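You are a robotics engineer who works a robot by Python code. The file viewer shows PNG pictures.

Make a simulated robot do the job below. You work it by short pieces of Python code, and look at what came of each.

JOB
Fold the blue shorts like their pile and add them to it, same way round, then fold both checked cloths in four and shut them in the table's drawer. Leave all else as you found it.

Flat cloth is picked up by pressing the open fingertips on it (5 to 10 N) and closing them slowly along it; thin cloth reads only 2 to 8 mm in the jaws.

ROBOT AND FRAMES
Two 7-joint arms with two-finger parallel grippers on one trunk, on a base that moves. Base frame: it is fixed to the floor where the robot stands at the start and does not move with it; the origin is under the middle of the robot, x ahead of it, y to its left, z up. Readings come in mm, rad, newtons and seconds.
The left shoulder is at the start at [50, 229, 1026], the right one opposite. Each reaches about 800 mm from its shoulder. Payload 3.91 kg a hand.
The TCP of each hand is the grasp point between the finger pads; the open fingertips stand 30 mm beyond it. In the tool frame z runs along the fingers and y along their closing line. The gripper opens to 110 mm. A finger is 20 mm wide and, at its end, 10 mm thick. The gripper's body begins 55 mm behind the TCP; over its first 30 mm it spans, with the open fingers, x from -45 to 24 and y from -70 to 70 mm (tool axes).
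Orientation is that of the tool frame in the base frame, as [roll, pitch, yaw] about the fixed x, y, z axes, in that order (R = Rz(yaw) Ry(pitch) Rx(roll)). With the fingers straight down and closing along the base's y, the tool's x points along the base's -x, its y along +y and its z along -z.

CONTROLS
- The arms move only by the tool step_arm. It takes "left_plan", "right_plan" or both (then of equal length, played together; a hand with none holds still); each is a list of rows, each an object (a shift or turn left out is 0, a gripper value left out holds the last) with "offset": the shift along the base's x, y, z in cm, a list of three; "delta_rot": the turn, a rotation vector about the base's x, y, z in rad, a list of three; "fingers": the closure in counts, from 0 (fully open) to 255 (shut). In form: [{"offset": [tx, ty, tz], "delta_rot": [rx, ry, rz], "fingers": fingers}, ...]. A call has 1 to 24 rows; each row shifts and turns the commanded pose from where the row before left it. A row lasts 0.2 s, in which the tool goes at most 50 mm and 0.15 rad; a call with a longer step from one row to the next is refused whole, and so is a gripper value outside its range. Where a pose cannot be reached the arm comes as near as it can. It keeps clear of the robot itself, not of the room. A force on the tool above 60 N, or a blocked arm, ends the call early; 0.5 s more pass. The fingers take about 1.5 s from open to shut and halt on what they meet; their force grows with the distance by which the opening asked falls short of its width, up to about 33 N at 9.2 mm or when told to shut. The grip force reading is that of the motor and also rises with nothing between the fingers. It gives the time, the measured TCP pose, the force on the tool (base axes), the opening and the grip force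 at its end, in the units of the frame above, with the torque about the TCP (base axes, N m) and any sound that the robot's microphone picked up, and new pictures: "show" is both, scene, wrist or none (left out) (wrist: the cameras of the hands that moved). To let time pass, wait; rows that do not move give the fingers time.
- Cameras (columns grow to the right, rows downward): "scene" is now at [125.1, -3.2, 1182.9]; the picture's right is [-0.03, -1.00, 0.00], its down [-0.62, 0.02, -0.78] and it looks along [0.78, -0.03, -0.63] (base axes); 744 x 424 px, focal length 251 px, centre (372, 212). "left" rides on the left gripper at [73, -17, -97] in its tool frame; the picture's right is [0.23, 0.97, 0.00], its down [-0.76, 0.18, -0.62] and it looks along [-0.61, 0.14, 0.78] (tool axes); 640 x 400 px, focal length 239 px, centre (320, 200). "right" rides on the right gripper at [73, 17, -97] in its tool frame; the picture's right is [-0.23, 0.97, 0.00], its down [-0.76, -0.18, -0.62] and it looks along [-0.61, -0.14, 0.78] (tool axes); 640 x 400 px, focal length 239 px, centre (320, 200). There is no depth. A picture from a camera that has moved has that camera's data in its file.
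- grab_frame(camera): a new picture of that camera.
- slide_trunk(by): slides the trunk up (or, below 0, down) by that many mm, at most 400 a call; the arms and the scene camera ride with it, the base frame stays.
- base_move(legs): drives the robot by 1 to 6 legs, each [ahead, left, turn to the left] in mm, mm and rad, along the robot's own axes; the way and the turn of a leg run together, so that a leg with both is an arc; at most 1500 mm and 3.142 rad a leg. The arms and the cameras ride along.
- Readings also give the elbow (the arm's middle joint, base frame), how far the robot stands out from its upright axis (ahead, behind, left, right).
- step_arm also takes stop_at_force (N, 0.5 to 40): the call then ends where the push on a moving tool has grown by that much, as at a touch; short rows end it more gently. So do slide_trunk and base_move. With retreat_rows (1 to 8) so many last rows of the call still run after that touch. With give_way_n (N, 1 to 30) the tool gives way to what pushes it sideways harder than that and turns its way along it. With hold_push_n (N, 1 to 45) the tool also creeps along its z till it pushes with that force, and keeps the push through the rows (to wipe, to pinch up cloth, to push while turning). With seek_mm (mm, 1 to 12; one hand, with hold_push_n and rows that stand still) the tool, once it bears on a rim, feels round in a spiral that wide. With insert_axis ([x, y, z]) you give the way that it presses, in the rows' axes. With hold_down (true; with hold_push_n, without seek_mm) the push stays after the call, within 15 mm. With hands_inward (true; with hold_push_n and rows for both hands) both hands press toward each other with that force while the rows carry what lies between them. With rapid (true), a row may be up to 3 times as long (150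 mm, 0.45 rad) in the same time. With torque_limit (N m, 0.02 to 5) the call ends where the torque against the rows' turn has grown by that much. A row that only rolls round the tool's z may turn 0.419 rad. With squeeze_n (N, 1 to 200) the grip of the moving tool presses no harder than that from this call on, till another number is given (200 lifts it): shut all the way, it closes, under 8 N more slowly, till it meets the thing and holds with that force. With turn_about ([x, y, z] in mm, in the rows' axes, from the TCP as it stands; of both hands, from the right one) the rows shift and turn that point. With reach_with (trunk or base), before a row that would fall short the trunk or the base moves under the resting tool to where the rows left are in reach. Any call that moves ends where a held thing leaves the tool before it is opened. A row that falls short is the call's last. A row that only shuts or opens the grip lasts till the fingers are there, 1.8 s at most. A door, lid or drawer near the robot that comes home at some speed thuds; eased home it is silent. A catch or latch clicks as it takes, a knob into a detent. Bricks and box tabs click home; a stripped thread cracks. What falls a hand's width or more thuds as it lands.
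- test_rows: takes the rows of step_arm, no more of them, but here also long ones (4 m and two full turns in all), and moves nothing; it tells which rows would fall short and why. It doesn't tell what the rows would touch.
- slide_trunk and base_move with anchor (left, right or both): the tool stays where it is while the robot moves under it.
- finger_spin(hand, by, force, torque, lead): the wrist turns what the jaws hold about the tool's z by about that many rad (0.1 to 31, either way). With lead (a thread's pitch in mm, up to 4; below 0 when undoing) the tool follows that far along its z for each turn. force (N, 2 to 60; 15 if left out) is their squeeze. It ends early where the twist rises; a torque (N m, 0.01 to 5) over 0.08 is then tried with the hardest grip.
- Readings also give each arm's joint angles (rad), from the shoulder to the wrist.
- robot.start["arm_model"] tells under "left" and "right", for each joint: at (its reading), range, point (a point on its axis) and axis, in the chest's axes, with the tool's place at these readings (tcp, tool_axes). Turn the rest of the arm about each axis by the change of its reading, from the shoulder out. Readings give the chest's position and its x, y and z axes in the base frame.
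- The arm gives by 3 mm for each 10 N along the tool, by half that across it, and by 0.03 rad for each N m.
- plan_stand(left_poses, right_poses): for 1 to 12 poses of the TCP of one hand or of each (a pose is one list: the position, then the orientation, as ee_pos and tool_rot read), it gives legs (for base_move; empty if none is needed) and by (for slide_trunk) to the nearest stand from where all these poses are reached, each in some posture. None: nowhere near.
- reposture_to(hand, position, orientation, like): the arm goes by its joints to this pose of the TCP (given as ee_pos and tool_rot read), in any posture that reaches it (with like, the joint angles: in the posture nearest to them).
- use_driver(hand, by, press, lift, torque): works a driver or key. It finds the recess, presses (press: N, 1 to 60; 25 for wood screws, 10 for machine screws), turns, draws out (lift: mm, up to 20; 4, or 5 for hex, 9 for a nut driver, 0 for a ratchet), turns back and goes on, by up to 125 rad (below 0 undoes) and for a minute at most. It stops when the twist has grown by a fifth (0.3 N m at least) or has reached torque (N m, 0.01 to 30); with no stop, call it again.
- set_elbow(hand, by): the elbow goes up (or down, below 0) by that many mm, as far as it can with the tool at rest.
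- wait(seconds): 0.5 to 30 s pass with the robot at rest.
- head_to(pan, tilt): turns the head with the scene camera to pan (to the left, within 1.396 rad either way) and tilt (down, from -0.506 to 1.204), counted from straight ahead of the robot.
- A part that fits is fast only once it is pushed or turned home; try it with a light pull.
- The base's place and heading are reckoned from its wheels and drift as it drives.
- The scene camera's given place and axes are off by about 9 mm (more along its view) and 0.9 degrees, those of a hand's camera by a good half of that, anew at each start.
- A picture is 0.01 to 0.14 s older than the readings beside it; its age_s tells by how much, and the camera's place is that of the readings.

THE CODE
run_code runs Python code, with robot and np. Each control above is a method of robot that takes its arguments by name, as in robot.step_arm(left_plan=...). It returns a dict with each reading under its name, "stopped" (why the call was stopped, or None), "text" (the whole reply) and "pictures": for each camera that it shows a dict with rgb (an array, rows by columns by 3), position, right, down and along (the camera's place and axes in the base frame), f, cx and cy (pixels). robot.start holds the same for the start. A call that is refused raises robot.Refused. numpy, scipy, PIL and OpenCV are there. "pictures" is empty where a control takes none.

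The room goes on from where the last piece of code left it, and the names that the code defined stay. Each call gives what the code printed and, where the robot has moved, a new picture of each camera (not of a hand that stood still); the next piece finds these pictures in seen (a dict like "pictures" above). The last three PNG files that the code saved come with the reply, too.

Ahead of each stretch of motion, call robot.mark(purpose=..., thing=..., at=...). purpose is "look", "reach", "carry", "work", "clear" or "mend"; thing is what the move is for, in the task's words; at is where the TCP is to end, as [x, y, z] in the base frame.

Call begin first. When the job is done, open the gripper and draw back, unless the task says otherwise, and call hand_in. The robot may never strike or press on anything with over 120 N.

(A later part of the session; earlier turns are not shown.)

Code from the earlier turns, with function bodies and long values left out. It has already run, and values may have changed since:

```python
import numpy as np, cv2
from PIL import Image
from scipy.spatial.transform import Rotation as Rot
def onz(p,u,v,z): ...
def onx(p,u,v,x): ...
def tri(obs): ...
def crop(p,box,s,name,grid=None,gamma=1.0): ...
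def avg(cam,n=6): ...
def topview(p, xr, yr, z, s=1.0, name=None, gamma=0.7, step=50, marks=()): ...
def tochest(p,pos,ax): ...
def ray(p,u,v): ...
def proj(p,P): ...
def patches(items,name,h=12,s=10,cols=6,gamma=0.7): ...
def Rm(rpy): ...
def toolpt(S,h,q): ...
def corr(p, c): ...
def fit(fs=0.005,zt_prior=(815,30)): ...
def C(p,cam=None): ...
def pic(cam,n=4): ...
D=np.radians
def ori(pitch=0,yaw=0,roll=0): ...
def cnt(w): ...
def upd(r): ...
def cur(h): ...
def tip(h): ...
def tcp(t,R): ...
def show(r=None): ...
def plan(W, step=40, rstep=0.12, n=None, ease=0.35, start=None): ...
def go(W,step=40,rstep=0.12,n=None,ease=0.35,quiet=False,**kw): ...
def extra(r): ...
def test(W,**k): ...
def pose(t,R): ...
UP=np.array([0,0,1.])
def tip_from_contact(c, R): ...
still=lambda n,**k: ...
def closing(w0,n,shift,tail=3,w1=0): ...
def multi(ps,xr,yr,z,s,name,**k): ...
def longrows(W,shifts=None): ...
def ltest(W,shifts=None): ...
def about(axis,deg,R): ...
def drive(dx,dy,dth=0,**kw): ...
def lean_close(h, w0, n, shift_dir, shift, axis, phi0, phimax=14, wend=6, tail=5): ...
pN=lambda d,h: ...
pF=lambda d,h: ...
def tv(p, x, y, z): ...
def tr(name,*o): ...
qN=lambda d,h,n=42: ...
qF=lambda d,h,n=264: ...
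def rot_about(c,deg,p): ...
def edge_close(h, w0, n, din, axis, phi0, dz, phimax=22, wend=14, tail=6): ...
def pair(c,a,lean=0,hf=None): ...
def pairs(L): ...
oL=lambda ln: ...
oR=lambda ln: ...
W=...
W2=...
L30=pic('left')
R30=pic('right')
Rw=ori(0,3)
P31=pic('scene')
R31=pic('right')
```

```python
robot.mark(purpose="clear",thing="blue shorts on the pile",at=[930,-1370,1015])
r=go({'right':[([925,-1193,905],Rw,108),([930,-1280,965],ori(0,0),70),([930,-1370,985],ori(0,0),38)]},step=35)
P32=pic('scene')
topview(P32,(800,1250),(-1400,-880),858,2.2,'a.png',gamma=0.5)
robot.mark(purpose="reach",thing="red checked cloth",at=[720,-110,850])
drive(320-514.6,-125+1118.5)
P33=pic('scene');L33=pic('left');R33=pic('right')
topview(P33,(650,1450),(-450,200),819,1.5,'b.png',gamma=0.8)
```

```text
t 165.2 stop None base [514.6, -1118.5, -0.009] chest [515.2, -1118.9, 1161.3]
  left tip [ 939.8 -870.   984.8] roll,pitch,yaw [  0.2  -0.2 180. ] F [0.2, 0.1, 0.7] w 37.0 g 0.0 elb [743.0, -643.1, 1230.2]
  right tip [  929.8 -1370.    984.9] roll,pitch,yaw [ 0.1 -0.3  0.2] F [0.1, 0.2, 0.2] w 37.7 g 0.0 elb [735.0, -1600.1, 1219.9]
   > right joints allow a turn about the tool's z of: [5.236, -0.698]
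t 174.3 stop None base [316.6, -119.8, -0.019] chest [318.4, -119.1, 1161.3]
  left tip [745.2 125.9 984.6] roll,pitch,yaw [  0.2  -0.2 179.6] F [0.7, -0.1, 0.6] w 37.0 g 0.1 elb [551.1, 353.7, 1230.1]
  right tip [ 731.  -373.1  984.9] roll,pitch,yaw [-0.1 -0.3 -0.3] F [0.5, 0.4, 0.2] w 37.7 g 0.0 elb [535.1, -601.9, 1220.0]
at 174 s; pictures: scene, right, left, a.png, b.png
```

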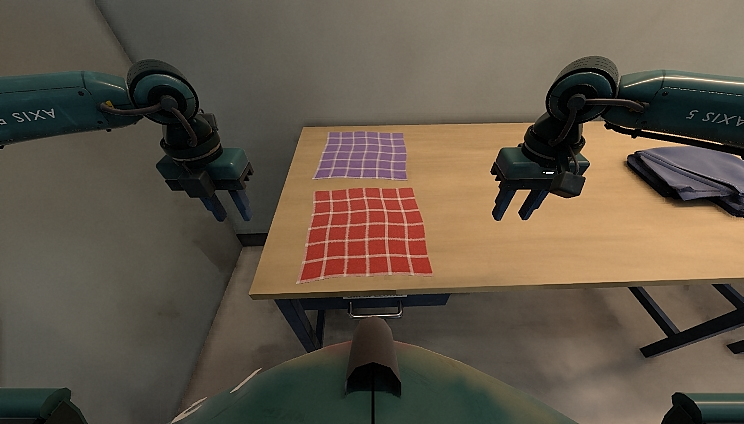

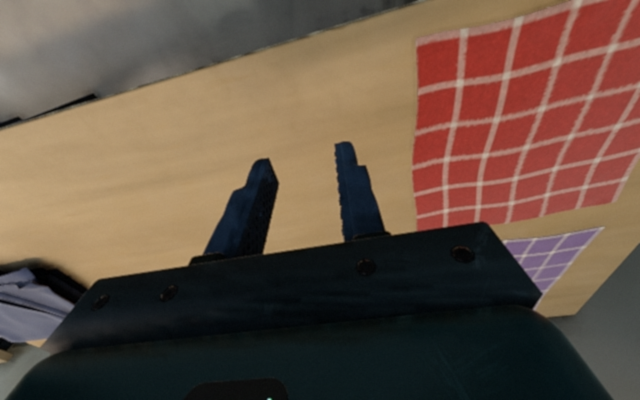

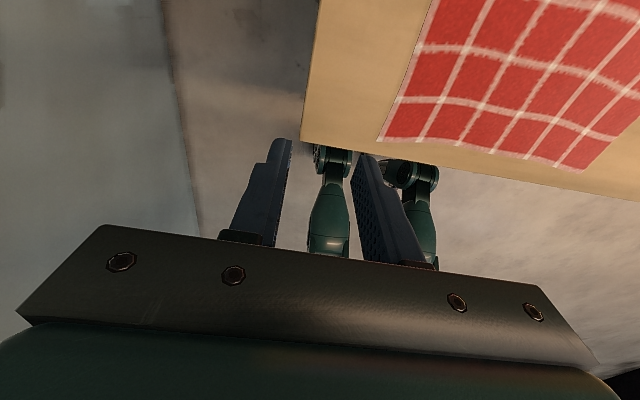

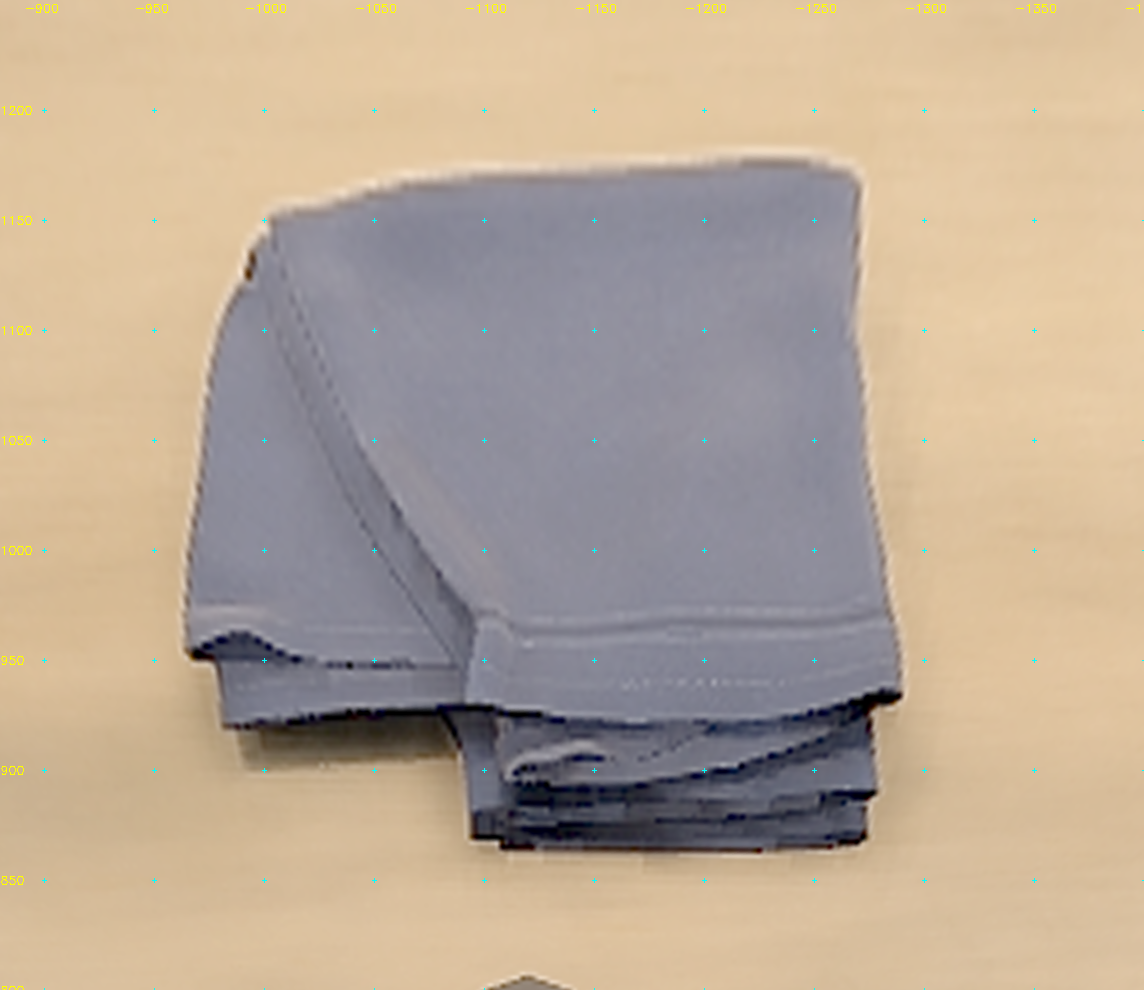

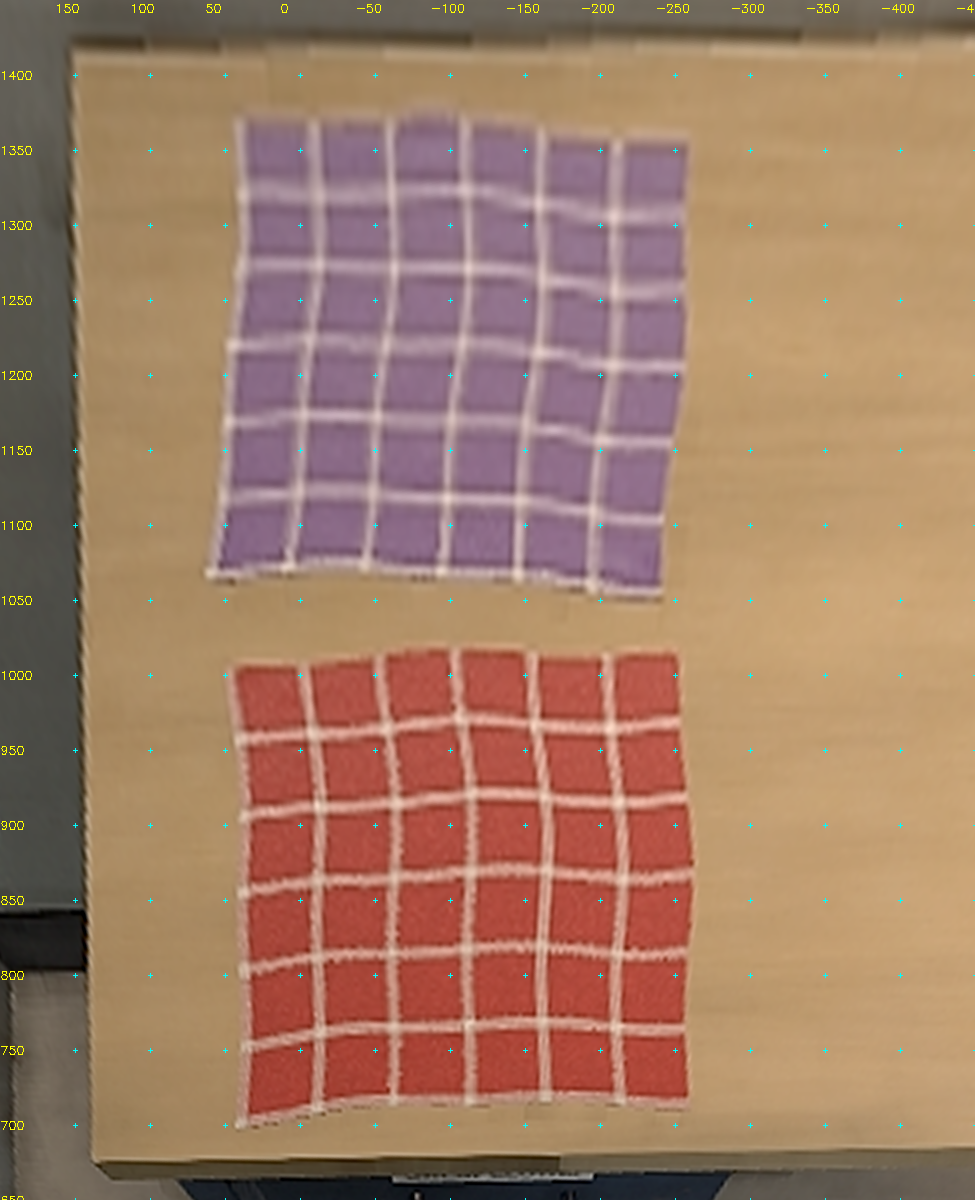

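```python
EY=[0,1,0]
hL=lambda th,yaw=0:Rot.from_euler('z',D(yaw)).as_matrix()@about(EY,th,ori(0,180))
hR=lambda th,yaw=0:ori(th,yaw)
for th0,th1,xe in((-42,42,825),(-42,35,825),(-38,30,825)):
    gl=tip_from_contact([718,11,822],hL(th0,2)); gr=tip_from_contact([725,-228,819],hR(th0,2))
    W={'left':[(gl+UP*40,hL(th0,2)),(gl,hL(th0,2)),([690,0,880],hL(-15,2)),([600,0,910],hL(10,2)),([700,0,950],hL(25,2)),([xe,0,838],hL(th1,2))],
       'right':[(gr+UP*40,hR(th0,2)),(gr,hR(th0,2)),([697,-215,880],hR(-15,2)),([606,-215,910],hR(10,2)),([706,-215,950],hR(25,2)),([xe+6,-215,836],hR(th1,2))]}
    print(th0,th1); ltest(W)
```

```text
-42 42
left hand would fall short: row 6 (row 6: the arm is stretched; short by 16.0 mm and 0.017 rad; no clear posture reaches the last pose from here; it does with the base 100.0 mm ahead and 0.0 to the left; it does with the tool turned by [0.017, -0.524, 0.0] rad about the base axes; with reach_with the robot looks for a place from which the rows are in reach)
right hand would fall short: row 6 (row 6: joint 6 at its end (1 is at the shoulder); short by 35.0 mm and 0.052 rad; no clear posture reaches the last pose from here; it does with the base 100.0 mm ahead and 0.0 to the left; it does with the tool turned by [0.017, -0.524, 0.0] rad about the base axes; with reach_with the robot looks for a place from which the rows are in reach)
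-42 35
right hand would fall short: row 6 (row 6: the arm is stretched; short by 15.0 mm and 0.017 rad; the last pose is in reach with the trunk moved by -100.0 mm; with reach_with the robot looks for a place from which the rows are in reach)
-38 30
every row is in reach
at 174 s; pictures: scene
```

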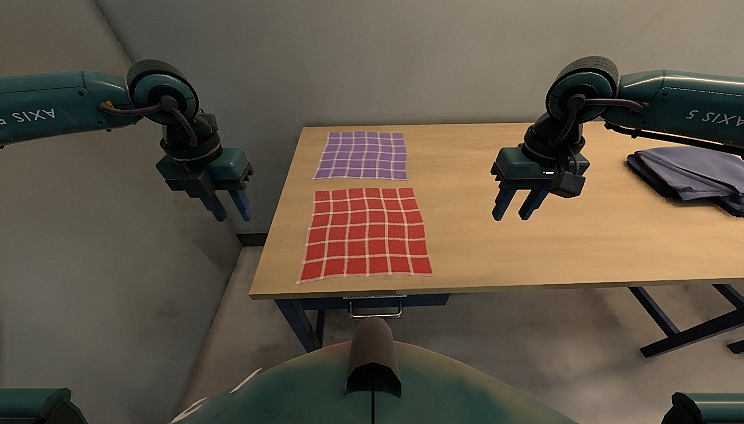

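```python
th0=-42
gl=tip_from_contact([718,11,822],hL(th0,2)); gr=tip_from_contact([725,-228,819],hR(th0,2))
W={'left':[(gl+[0,25,75],hL(-30,2),36),(gl+UP*22,hL(th0,2),36)],'right':[(gr+[0,-30,75],hR(-30,2),36),(gr+UP*22,hR(th0,2),36)]}
if ltest(W):
    r=go(W,step=35)
    L34=pic('left');R34=pic('right')
    a=topview(L34,(670,790),(-60,80),819,5,None,gamma=0.7,step=20,marks=[[718,11]]);b=topview(R34,(670,790),(-300,-160),819,5,None,gamma=0.7,step=20,marks=[[725,-228]])
    Image.fromarray(np.hstack([a,b])).save('a.png')
```

```text
every row is in reach
t 176.4 stop None base [316.7, -119.8, -0.019] chest [318.7, -119.7, 1162.5]
  left tip [725.2  11.  850.4] roll,pitch,yaw [   0.    41.8 -178. ] F [0.1, 0.8, 0.1] w 37.0 g 0.1 elb [638.0, 270.9, 1144.1]
  right tip [ 732.7 -228.   847. ] roll,pitch,yaw [  0.1 -41.9   1.9] F [0.3, 0.1, 0.1] w 37.7 g 0.0 elb [630.1, -506.2, 1129.1]
   > left joints allow a turn about the tool's z of: [5.411, -1.222]
   > right joints allow a turn about the tool's z of: [4.538, -2.269]
at 176 s; pictures: scene, right, left, a.png
```

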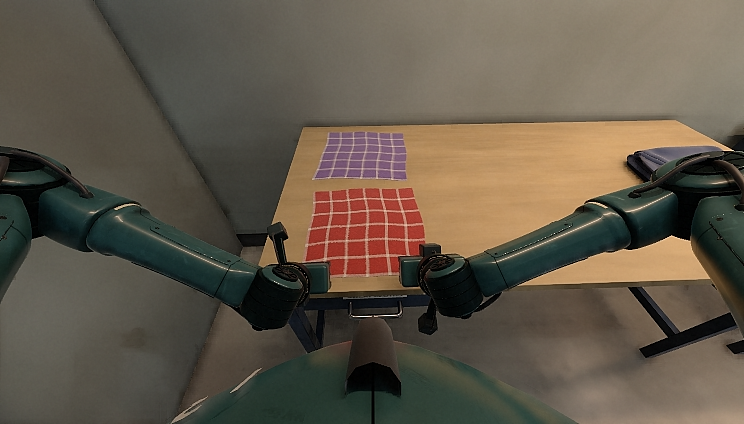

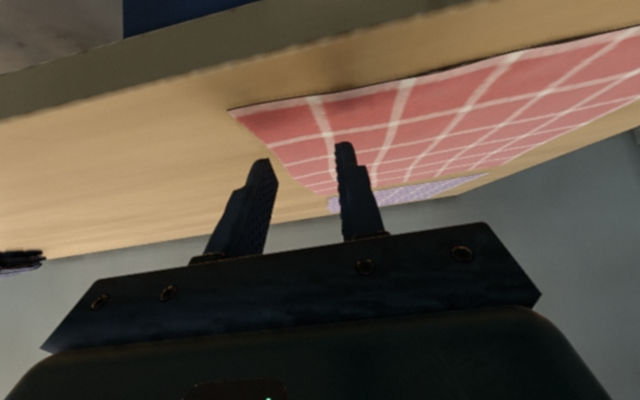

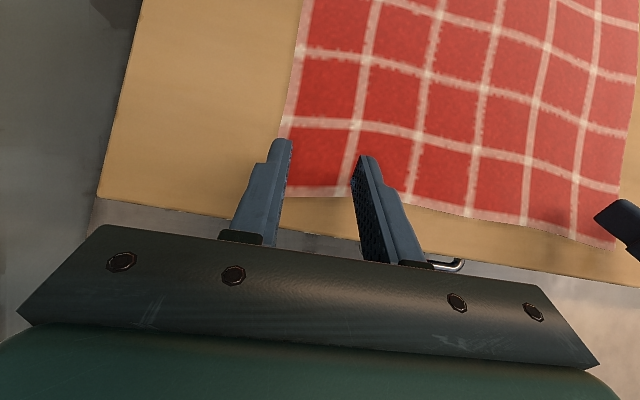

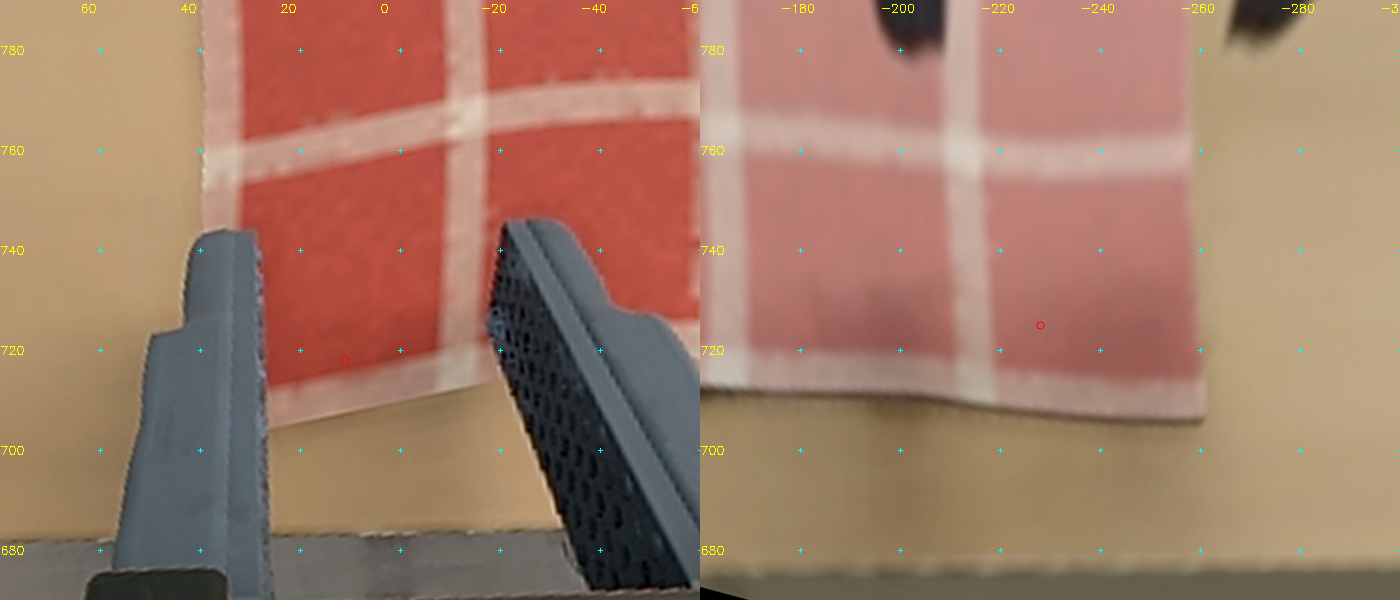

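```python
gl=tip_from_contact([722,10,822],hL(th0,2)); gr=tip_from_contact([725,-229,818],hR(th0,2))
r=go({'left':[(gl+UP*4,hL(th0,2))],'right':[(gr+UP*4,hR(th0,2))]},step=12,quiet=True)
r=upd(robot.step_arm(left_plan=still(6),right_plan=still(6),hold_push_n=7,insert_axis=[0,0,-1])); show()
r=upd(robot.step_arm(left_plan=closing(37,9,[0,-14,0],4),right_plan=closing(37,9,[0,14,0],4),hold_push_n=7,insert_axis=[0,0,-1])); show()
L35=pic('left');R35=pic('right')
crop(L35,(230,80,430,230),4,'a.png',None,0.6);crop(R35,(200,80,400,230),4,'b.png',None,0.6)
```

```text
> left joints allow a turn about the tool's z of: [5.411, -1.047]
   > right joints allow a turn about the tool's z of: [4.363, -2.269]
t 178.7 stop None base [316.7, -119.8, -0.019] chest [317.8, -119.7, 1162.6]
  left tip [729.5   8.9 829.1] roll,pitch,yaw [   0.2   42.6 -178. ] F [-0.1, -0.6, 6.8] w 35.2 g 0.1 elb [639.2, 266.0, 1126.9]
  right tip [ 732.4 -227.8  826.2] roll,pitch,yaw [  0.5 -42.3   1.7] F [0.0, 0.9, 6.9] w 35.0 g 0.5 elb [629.7, -503.0, 1114.9]
t 181.5 stop None base [316.7, -119.8, -0.019] chest [317.9, -119.6, 1162.6]
  left tip [730.2  -3.6 829.1] roll,pitch,yaw [  -0.5   42.6 -178.3] F [-0.4, 2.3, 6.7] w 2.8 g 5.0 elb [646.0, 252.0, 1122.8]
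  right tip [ 732.7 -214.5  826.2] roll,pitch,yaw [  0.  -42.5   1.8] F [0.6, -1.3, 6.3] w 2.8 g 4.1 elb [637.2, -489.0, 1110.9]
at 182 s; pictures: scene, right, left, a.png, b.png
```

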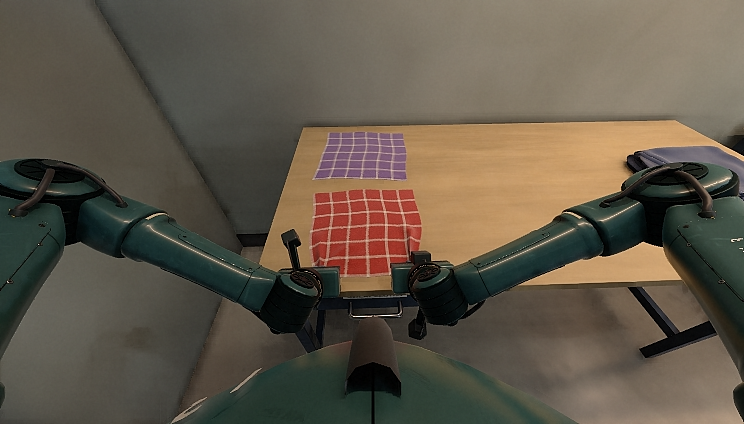

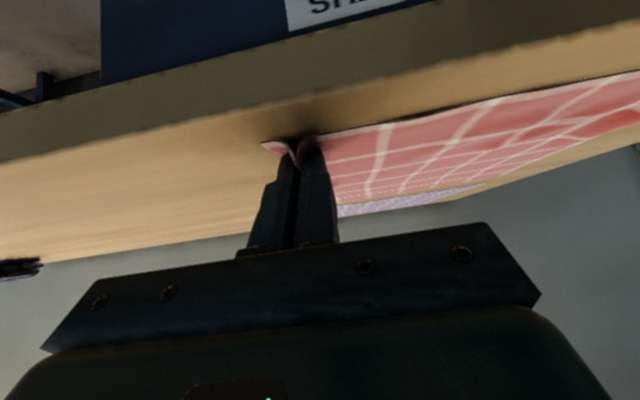

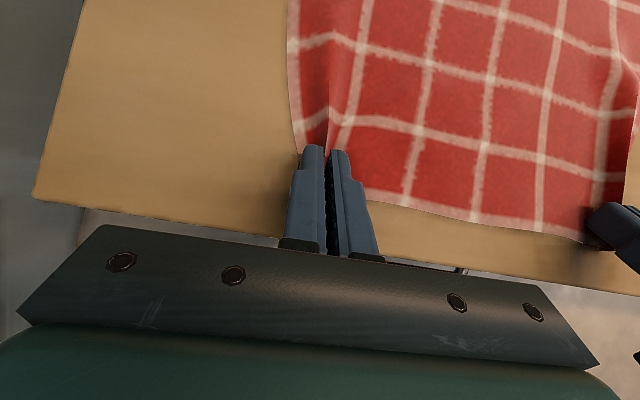

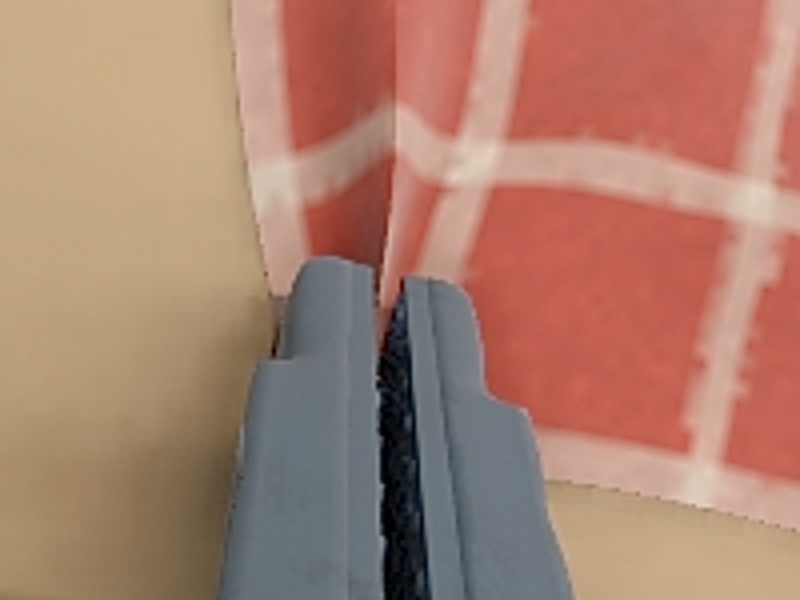

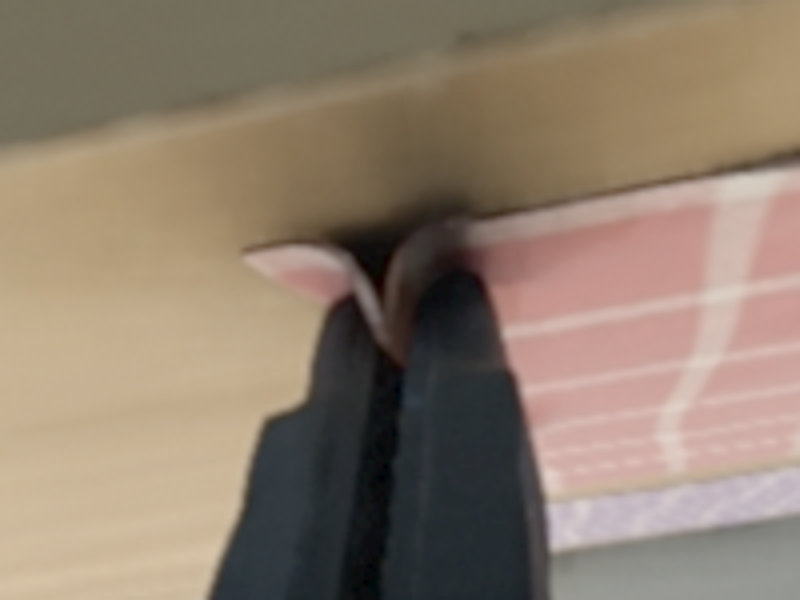

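```python
robot.mark(purpose="work",thing="red checked cloth: first fold",at=[850,-4,860])
W={'left':[([722,-4,860],hL(-32,2)),([680,-5,900],hL(-10,2)),([612,-6,912],hL(12,2))],'right':[([725,-214,857],hR(-32,2)),([685,-214,897],hR(-10,2)),([618,-215,909],hR(12,2))]}
if ltest(W):
    r=go(W,step=20,rstep=0.11)
    P36=pic('scene');R36=pic('right')
    topview(P36,(600,1000),(-350,150),819,2.2,'a.png',gamma=0.8)
```

```text
every row is in reach
t 184.7 stop None base [316.7, -119.8, -0.019] chest [318.7, -119.6, 1164.2]
  left tip [612.1  -5.9 908.9] roll,pitch,yaw [   0.3  -12.2 -177.7] F [0.6, 0.0, 0.8] w 2.8 g 5.2 elb [625.1, 289.8, 1185.2]
  right tip [ 617.  -215.4  904.6] roll,pitch,yaw [ 0.1 12.7  2.3] F [0.5, 0.6, 0.3] w 2.8 g 3.4 elb [631.0, -507.9, 1172.0]
   > left joints allow a turn about the tool's z of: [4.538, -1.745]
   > right joints allow a turn about the tool's z of: [5.061, -1.222]
at 185 s; pictures: scene, right, left, a.png
```

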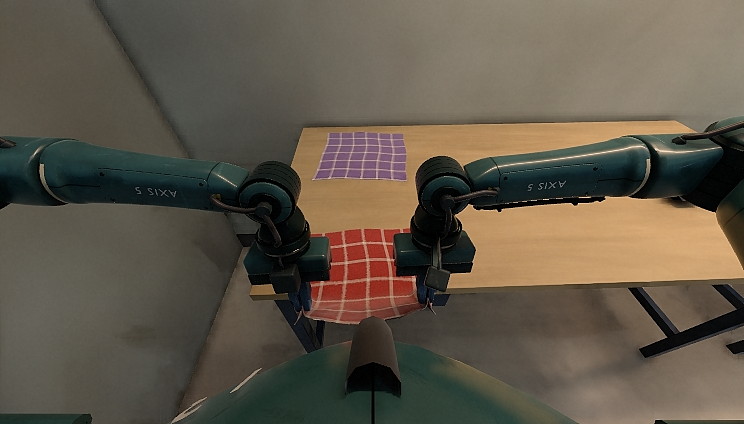

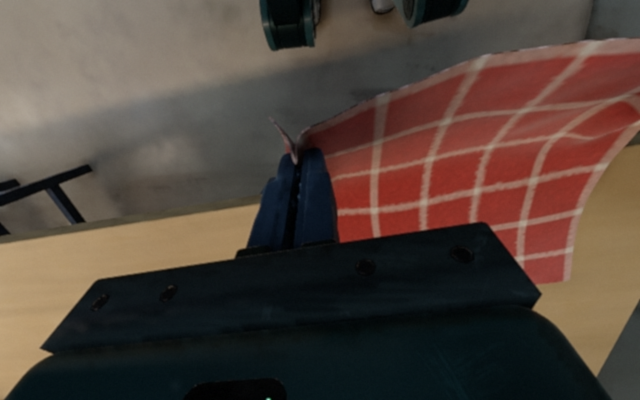

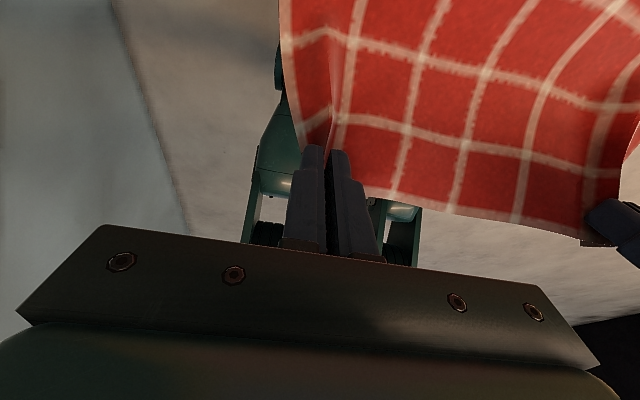

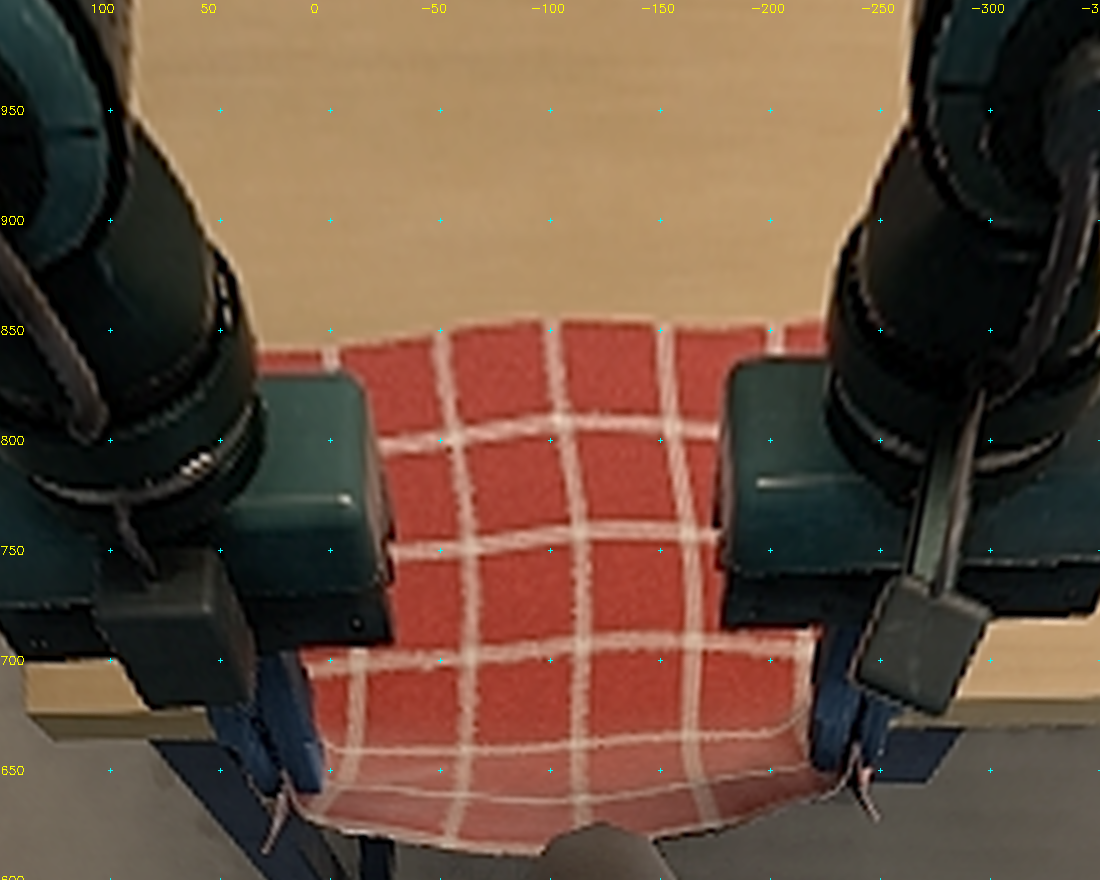

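```python
r=go({'left':[([640,-4,935],hL(20,2))],'right':[([648,-213,932],hR(20,2))]},step=18,quiet=True)
drive(62,0)
W={'left':[([765,0,915],hL(32,3)),([810,2,868],hL(41,3)),([822,3,840],hL(43,3))],'right':[([776,-209,912],hR(32,3)),([822,-207,865],hR(41,3)),([834,-206,837],hR(43,3))]}
if ltest(W):
    r=go(W,step=18,rstep=0.1)
    P37=pic('scene');R37=pic('right');L37=pic('left')
    topview(P37,(600,1000),(-350,150),821,2.2,'a.png',gamma=0.8)
```

```text
> left joints allow a turn about the tool's z of: [4.363, -2.094]
   > right joints allow a turn about the tool's z of: [5.411, -1.222]
t 187.3 stop None base [380.9, -118.2, -0.02] chest [379.2, -119.6, 1156.4]
  left tip [700.4  -5.1 934.6] roll,pitch,yaw [  -0.   -20.1 -178.4] F [0.5, -0.8, 0.8] w 2.8 g 4.8 elb [690.1, 281.8, 1185.0]
  right tip [ 708.9 -212.6  932.1] roll,pitch,yaw [ 0.2 19.8  1.8] F [0.3, 0.4, 0.6] w 2.8 g 3.1 elb [697.9, -497.2, 1172.0]
every row is in reach
t 190.5 stop None base [381.2, -118.2, -0.02] chest [379.7, -119.7, 1156.5]
  left tip [822.4   3.1 840.6] roll,pitch,yaw [  -0.2  -42.9 -176.9] F [0.9, -1.0, 1.7] w 2.8 g 5.3 elb [734.0, 167.1, 1097.9]
  right tip [ 833.9 -205.9  836.9] roll,pitch,yaw [ 0.2 42.7  3. ] F [0.2, 0.5, 0.8] w 2.8 g 3.5 elb [727.0, -330.1, 1084.0]
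   > left joints allow a turn about the tool's z of: [3.665, -2.443]
   > right joints allow a turn about the tool's z of: [5.76, -0.349]
at 191 s; pictures: scene, right, left, a.png
```

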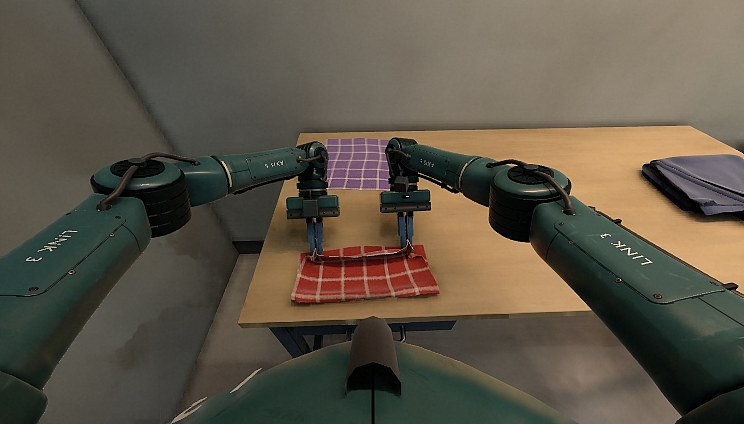

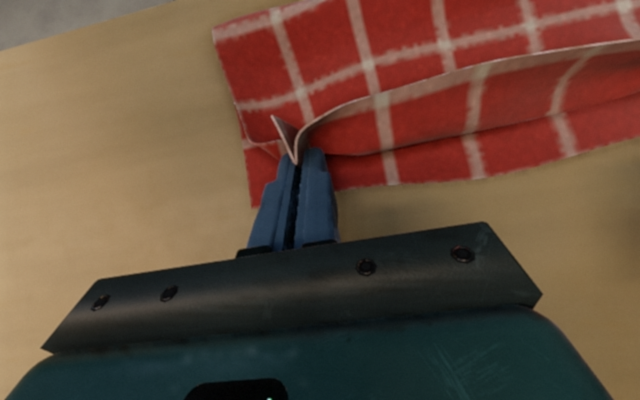

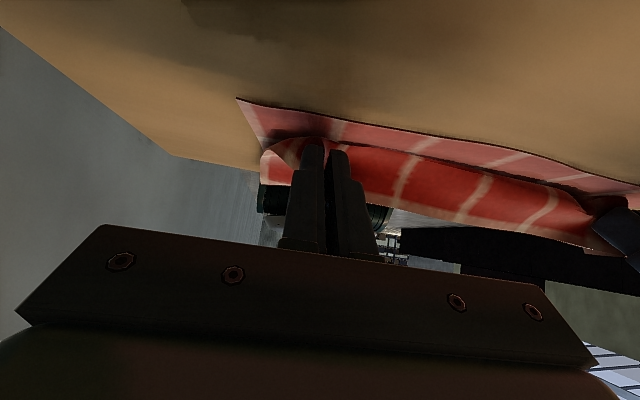

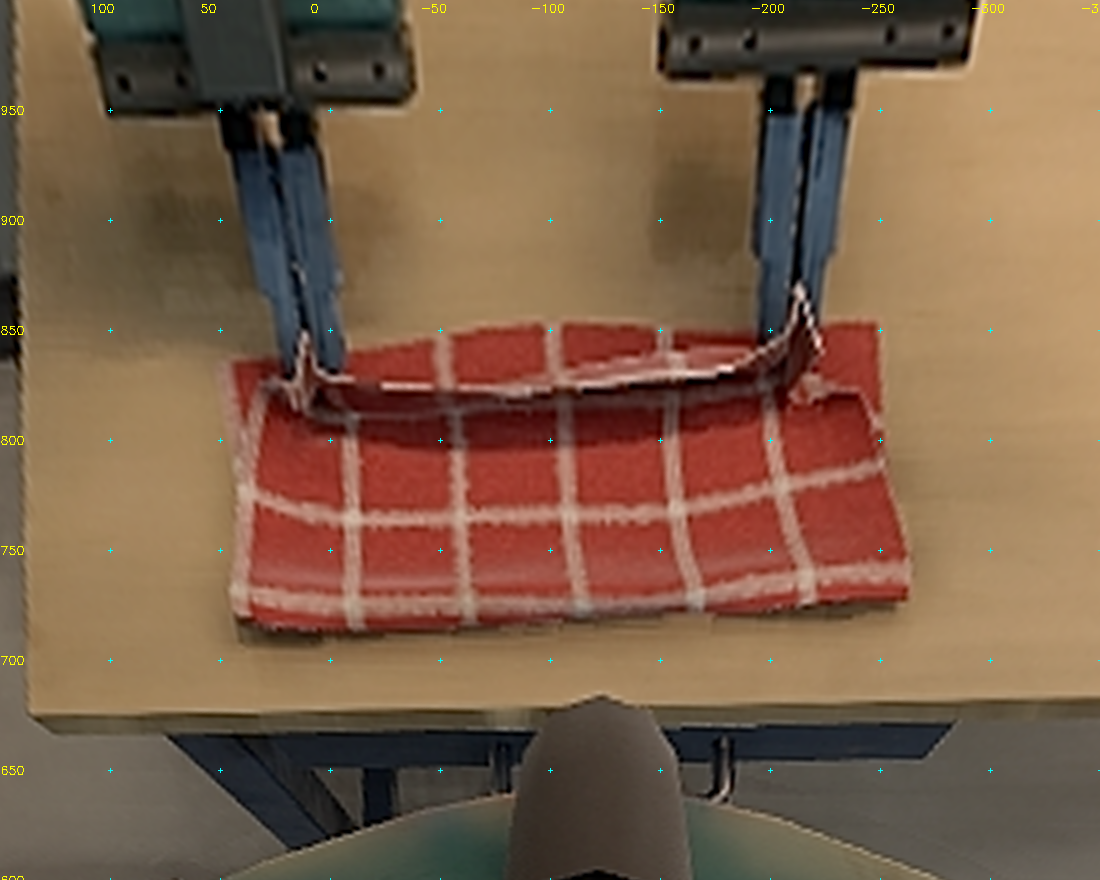

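```python
W={'left':[([806,2,850],hL(44,3)),([797,2,841],hL(45,3))],'right':[([815,-207,847],hR(44,3)),([805,-207,838],hR(45,3))]}
r=go(W,step=8)
P38=pic('scene')
topview(P38,(600,1000),(-350,150),824,2.2,'a.png',gamma=0.8)
```

```text
t 192.3 stop None base [381.2, -118.2, -0.02] chest [379.9, -119.7, 1156.5]
  left tip [796.9   1.9 841.1] roll,pitch,yaw [  -0.   -44.9 -177.1] F [1.1, -1.3, 1.1] w 2.8 g 4.8 elb [729.9, 184.9, 1096.9]
  right tip [ 806.  -207.3  838.6] roll,pitch,yaw [-0.3 45.3  2.8] F [1.0, 0.3, 0.6] w 2.8 g 3.4 elb [727.0, -362.9, 1083.0]
   > left joints allow a turn about the tool's z of: [3.84, -2.443]
   > right joints allow a turn about the tool's z of: [5.76, -0.524]
at 192 s; pictures: scene, right, left, a.png
```

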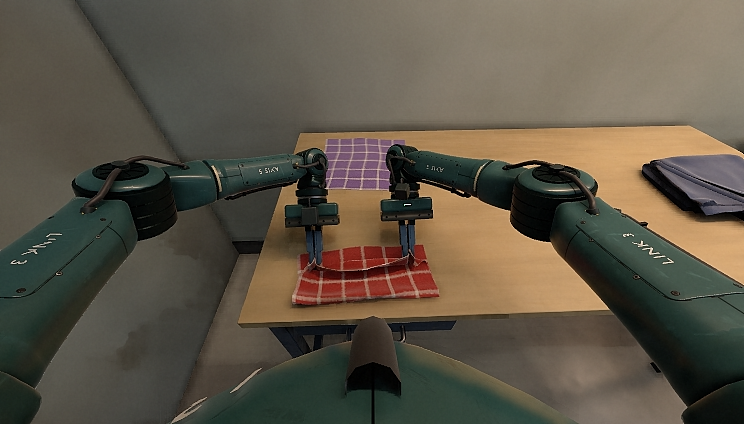

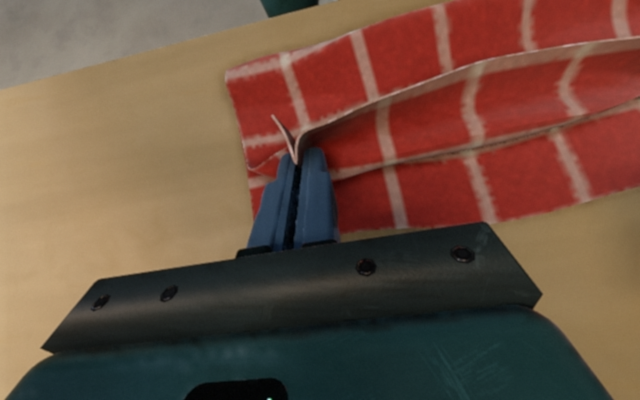

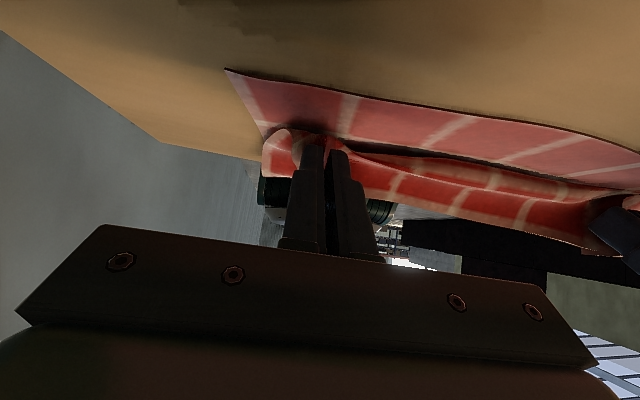

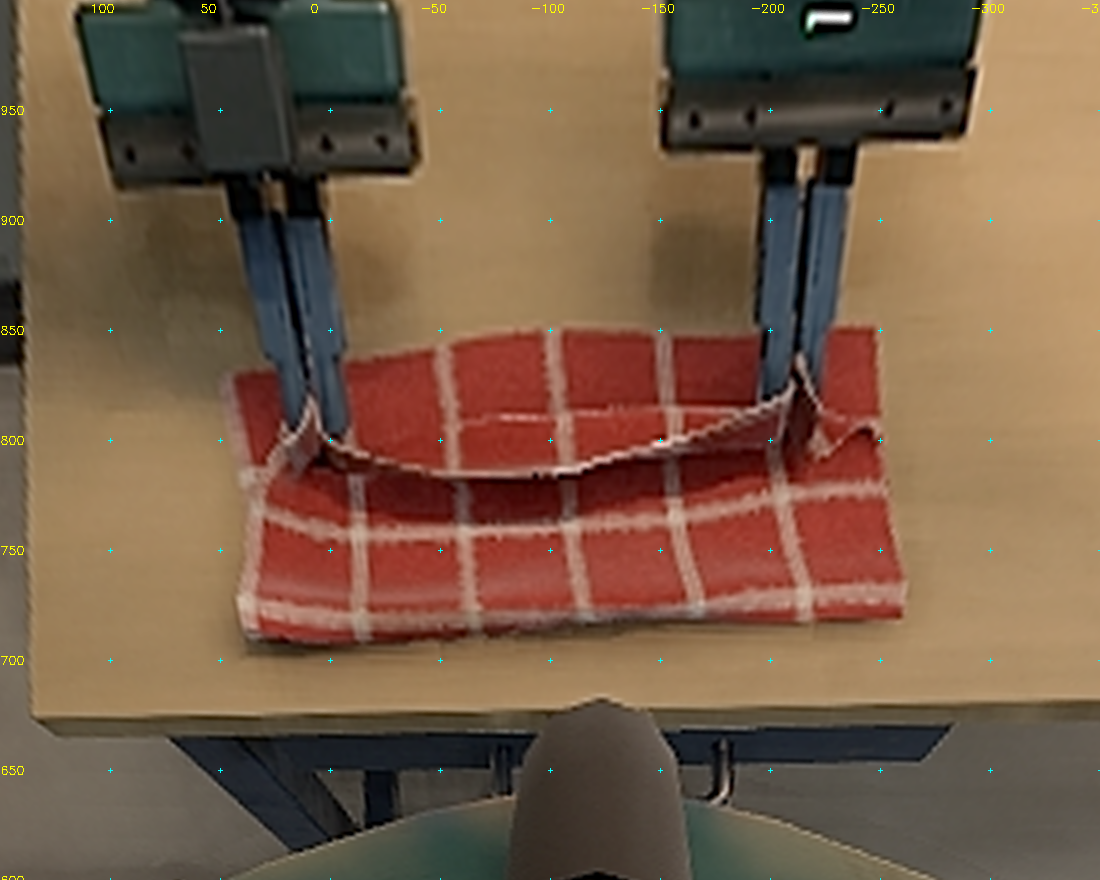

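```python
robot.mark(purpose="mend",thing="red checked cloth: lay the first fold even",at=[820,2,862])
W={'left':[([785,2,885],hL(44,3)),([735,1,930],hL(42,3))],'right':[([793,-207,882],hR(44,3)),([745,-208,927],hR(42,3))]}
W2={'left':[([775,2,882],hL(45,3)),([799,2,843],hL(47,3))],'right':[([784,-207,879],hR(45,3)),([807,-207,840],hR(47,3))]}
if ltest({h:W[h]+W2[h] for h in W}):
    r=go(W,step=20,quiet=True)
    r=go(W2,step=16)
    P39=pic('scene')
    topview(P39,(600,1000),(-350,150),824,2.2,'a.png',gamma=0.8)
```

```text
every row is in reach
   > left joints allow a turn about the tool's z of: [4.189, -2.269]
   > right joints allow a turn about the tool's z of: [5.585, -0.873]
t 196.7 stop None base [381.2, -118.2, -0.02] chest [379.7, -119.6, 1158.3]
  left tip [798.3   1.2 842.3] roll,pitch,yaw [   0.1  -46.7 -176.9] F [1.1, -1.1, 1.1] w 2.8 g 5.3 elb [730.9, 178.0, 1094.8]
  right tip [ 806.3 -206.7  840.3] roll,pitch,yaw [ 0.3 46.8  3.7] F [0.6, 1.1, 0.6] w 2.8 g 3.7 elb [728.1, -352.1, 1087.8]
   > left joints allow a turn about the tool's z of: [3.665, -2.443]
   > right joints allow a turn about the tool's z of: [5.76, -0.349]
at 197 s; pictures: scene, a.png
```

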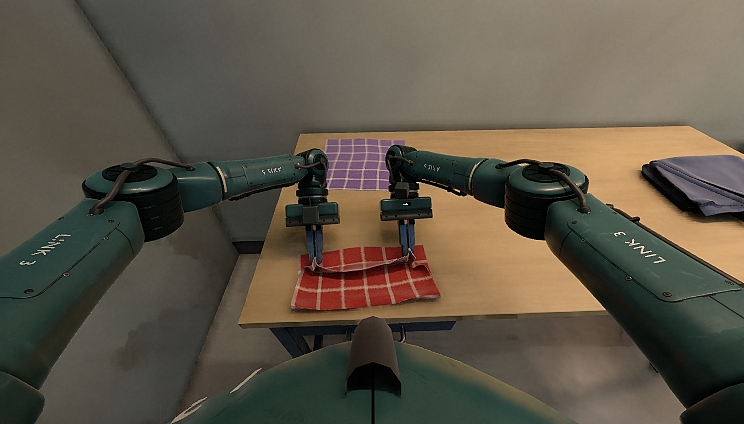

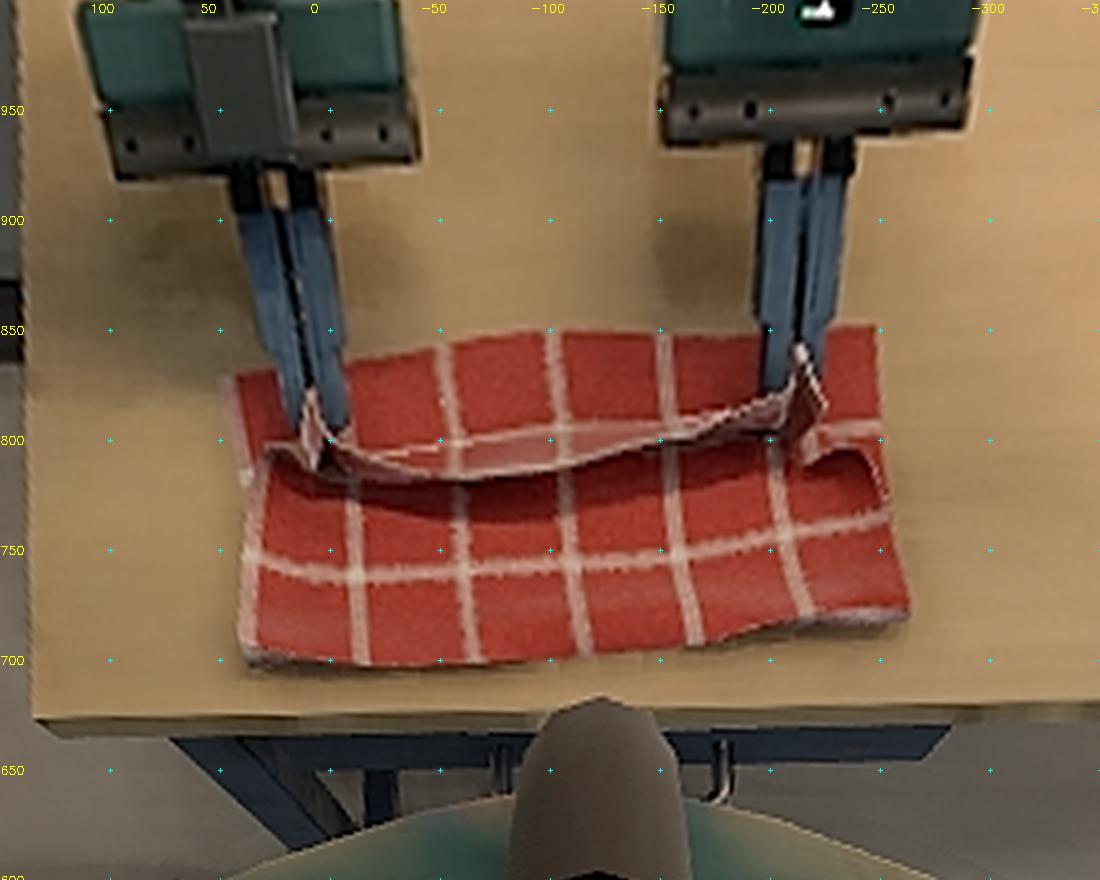

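```python
robot.mark(purpose="clear",thing="red checked cloth",at=[840,10,930])
r=upd(robot.step_arm(left_plan=[dict(offset=[.2,.4,0],fingers=cnt(w)) for w in(14,26,38)],right_plan=[dict(offset=[.2,-.4,0],fingers=cnt(w)) for w in(14,26,38)]))
W={'left':[([835,16,852],hL(38,3),38),([850,16,900],hL(20,3),38)],'right':[([843,-221,849],hR(38,3),38),([858,-221,897],hR(20,3),38)]}
if ltest(W):
    r=go(W,step=20)
    P40=pic('scene');R40=pic('right');L40=pic('left')
    topview(P40,(600,1000),(-350,150),824,2.2,'a.png',gamma=0.8)
```

```text
every row is in reach
t 200.0 stop None base [381.2, -118.2, -0.02] chest [380.1, -119.1, 1156.7]
  left tip [850.4  15.9 900.7] roll,pitch,yaw [   0.   -19.8 -177.1] F [1.3, -0.6, 0.5] w 37.5 g 0.0 elb [720.0, 231.9, 1166.1]
  right tip [ 857.8 -220.7  897.5] roll,pitch,yaw [-0.2 20.   3. ] F [1.1, 0.7, 0.3] w 37.7 g 0.1 elb [725.9, -426.0, 1166.0]
   > left joints allow a turn about the tool's z of: [3.84, -2.269]
   > right joints allow a turn about the tool's z of: [5.585, -0.698]
at 200 s; pictures: scene, right, left, a.png
```

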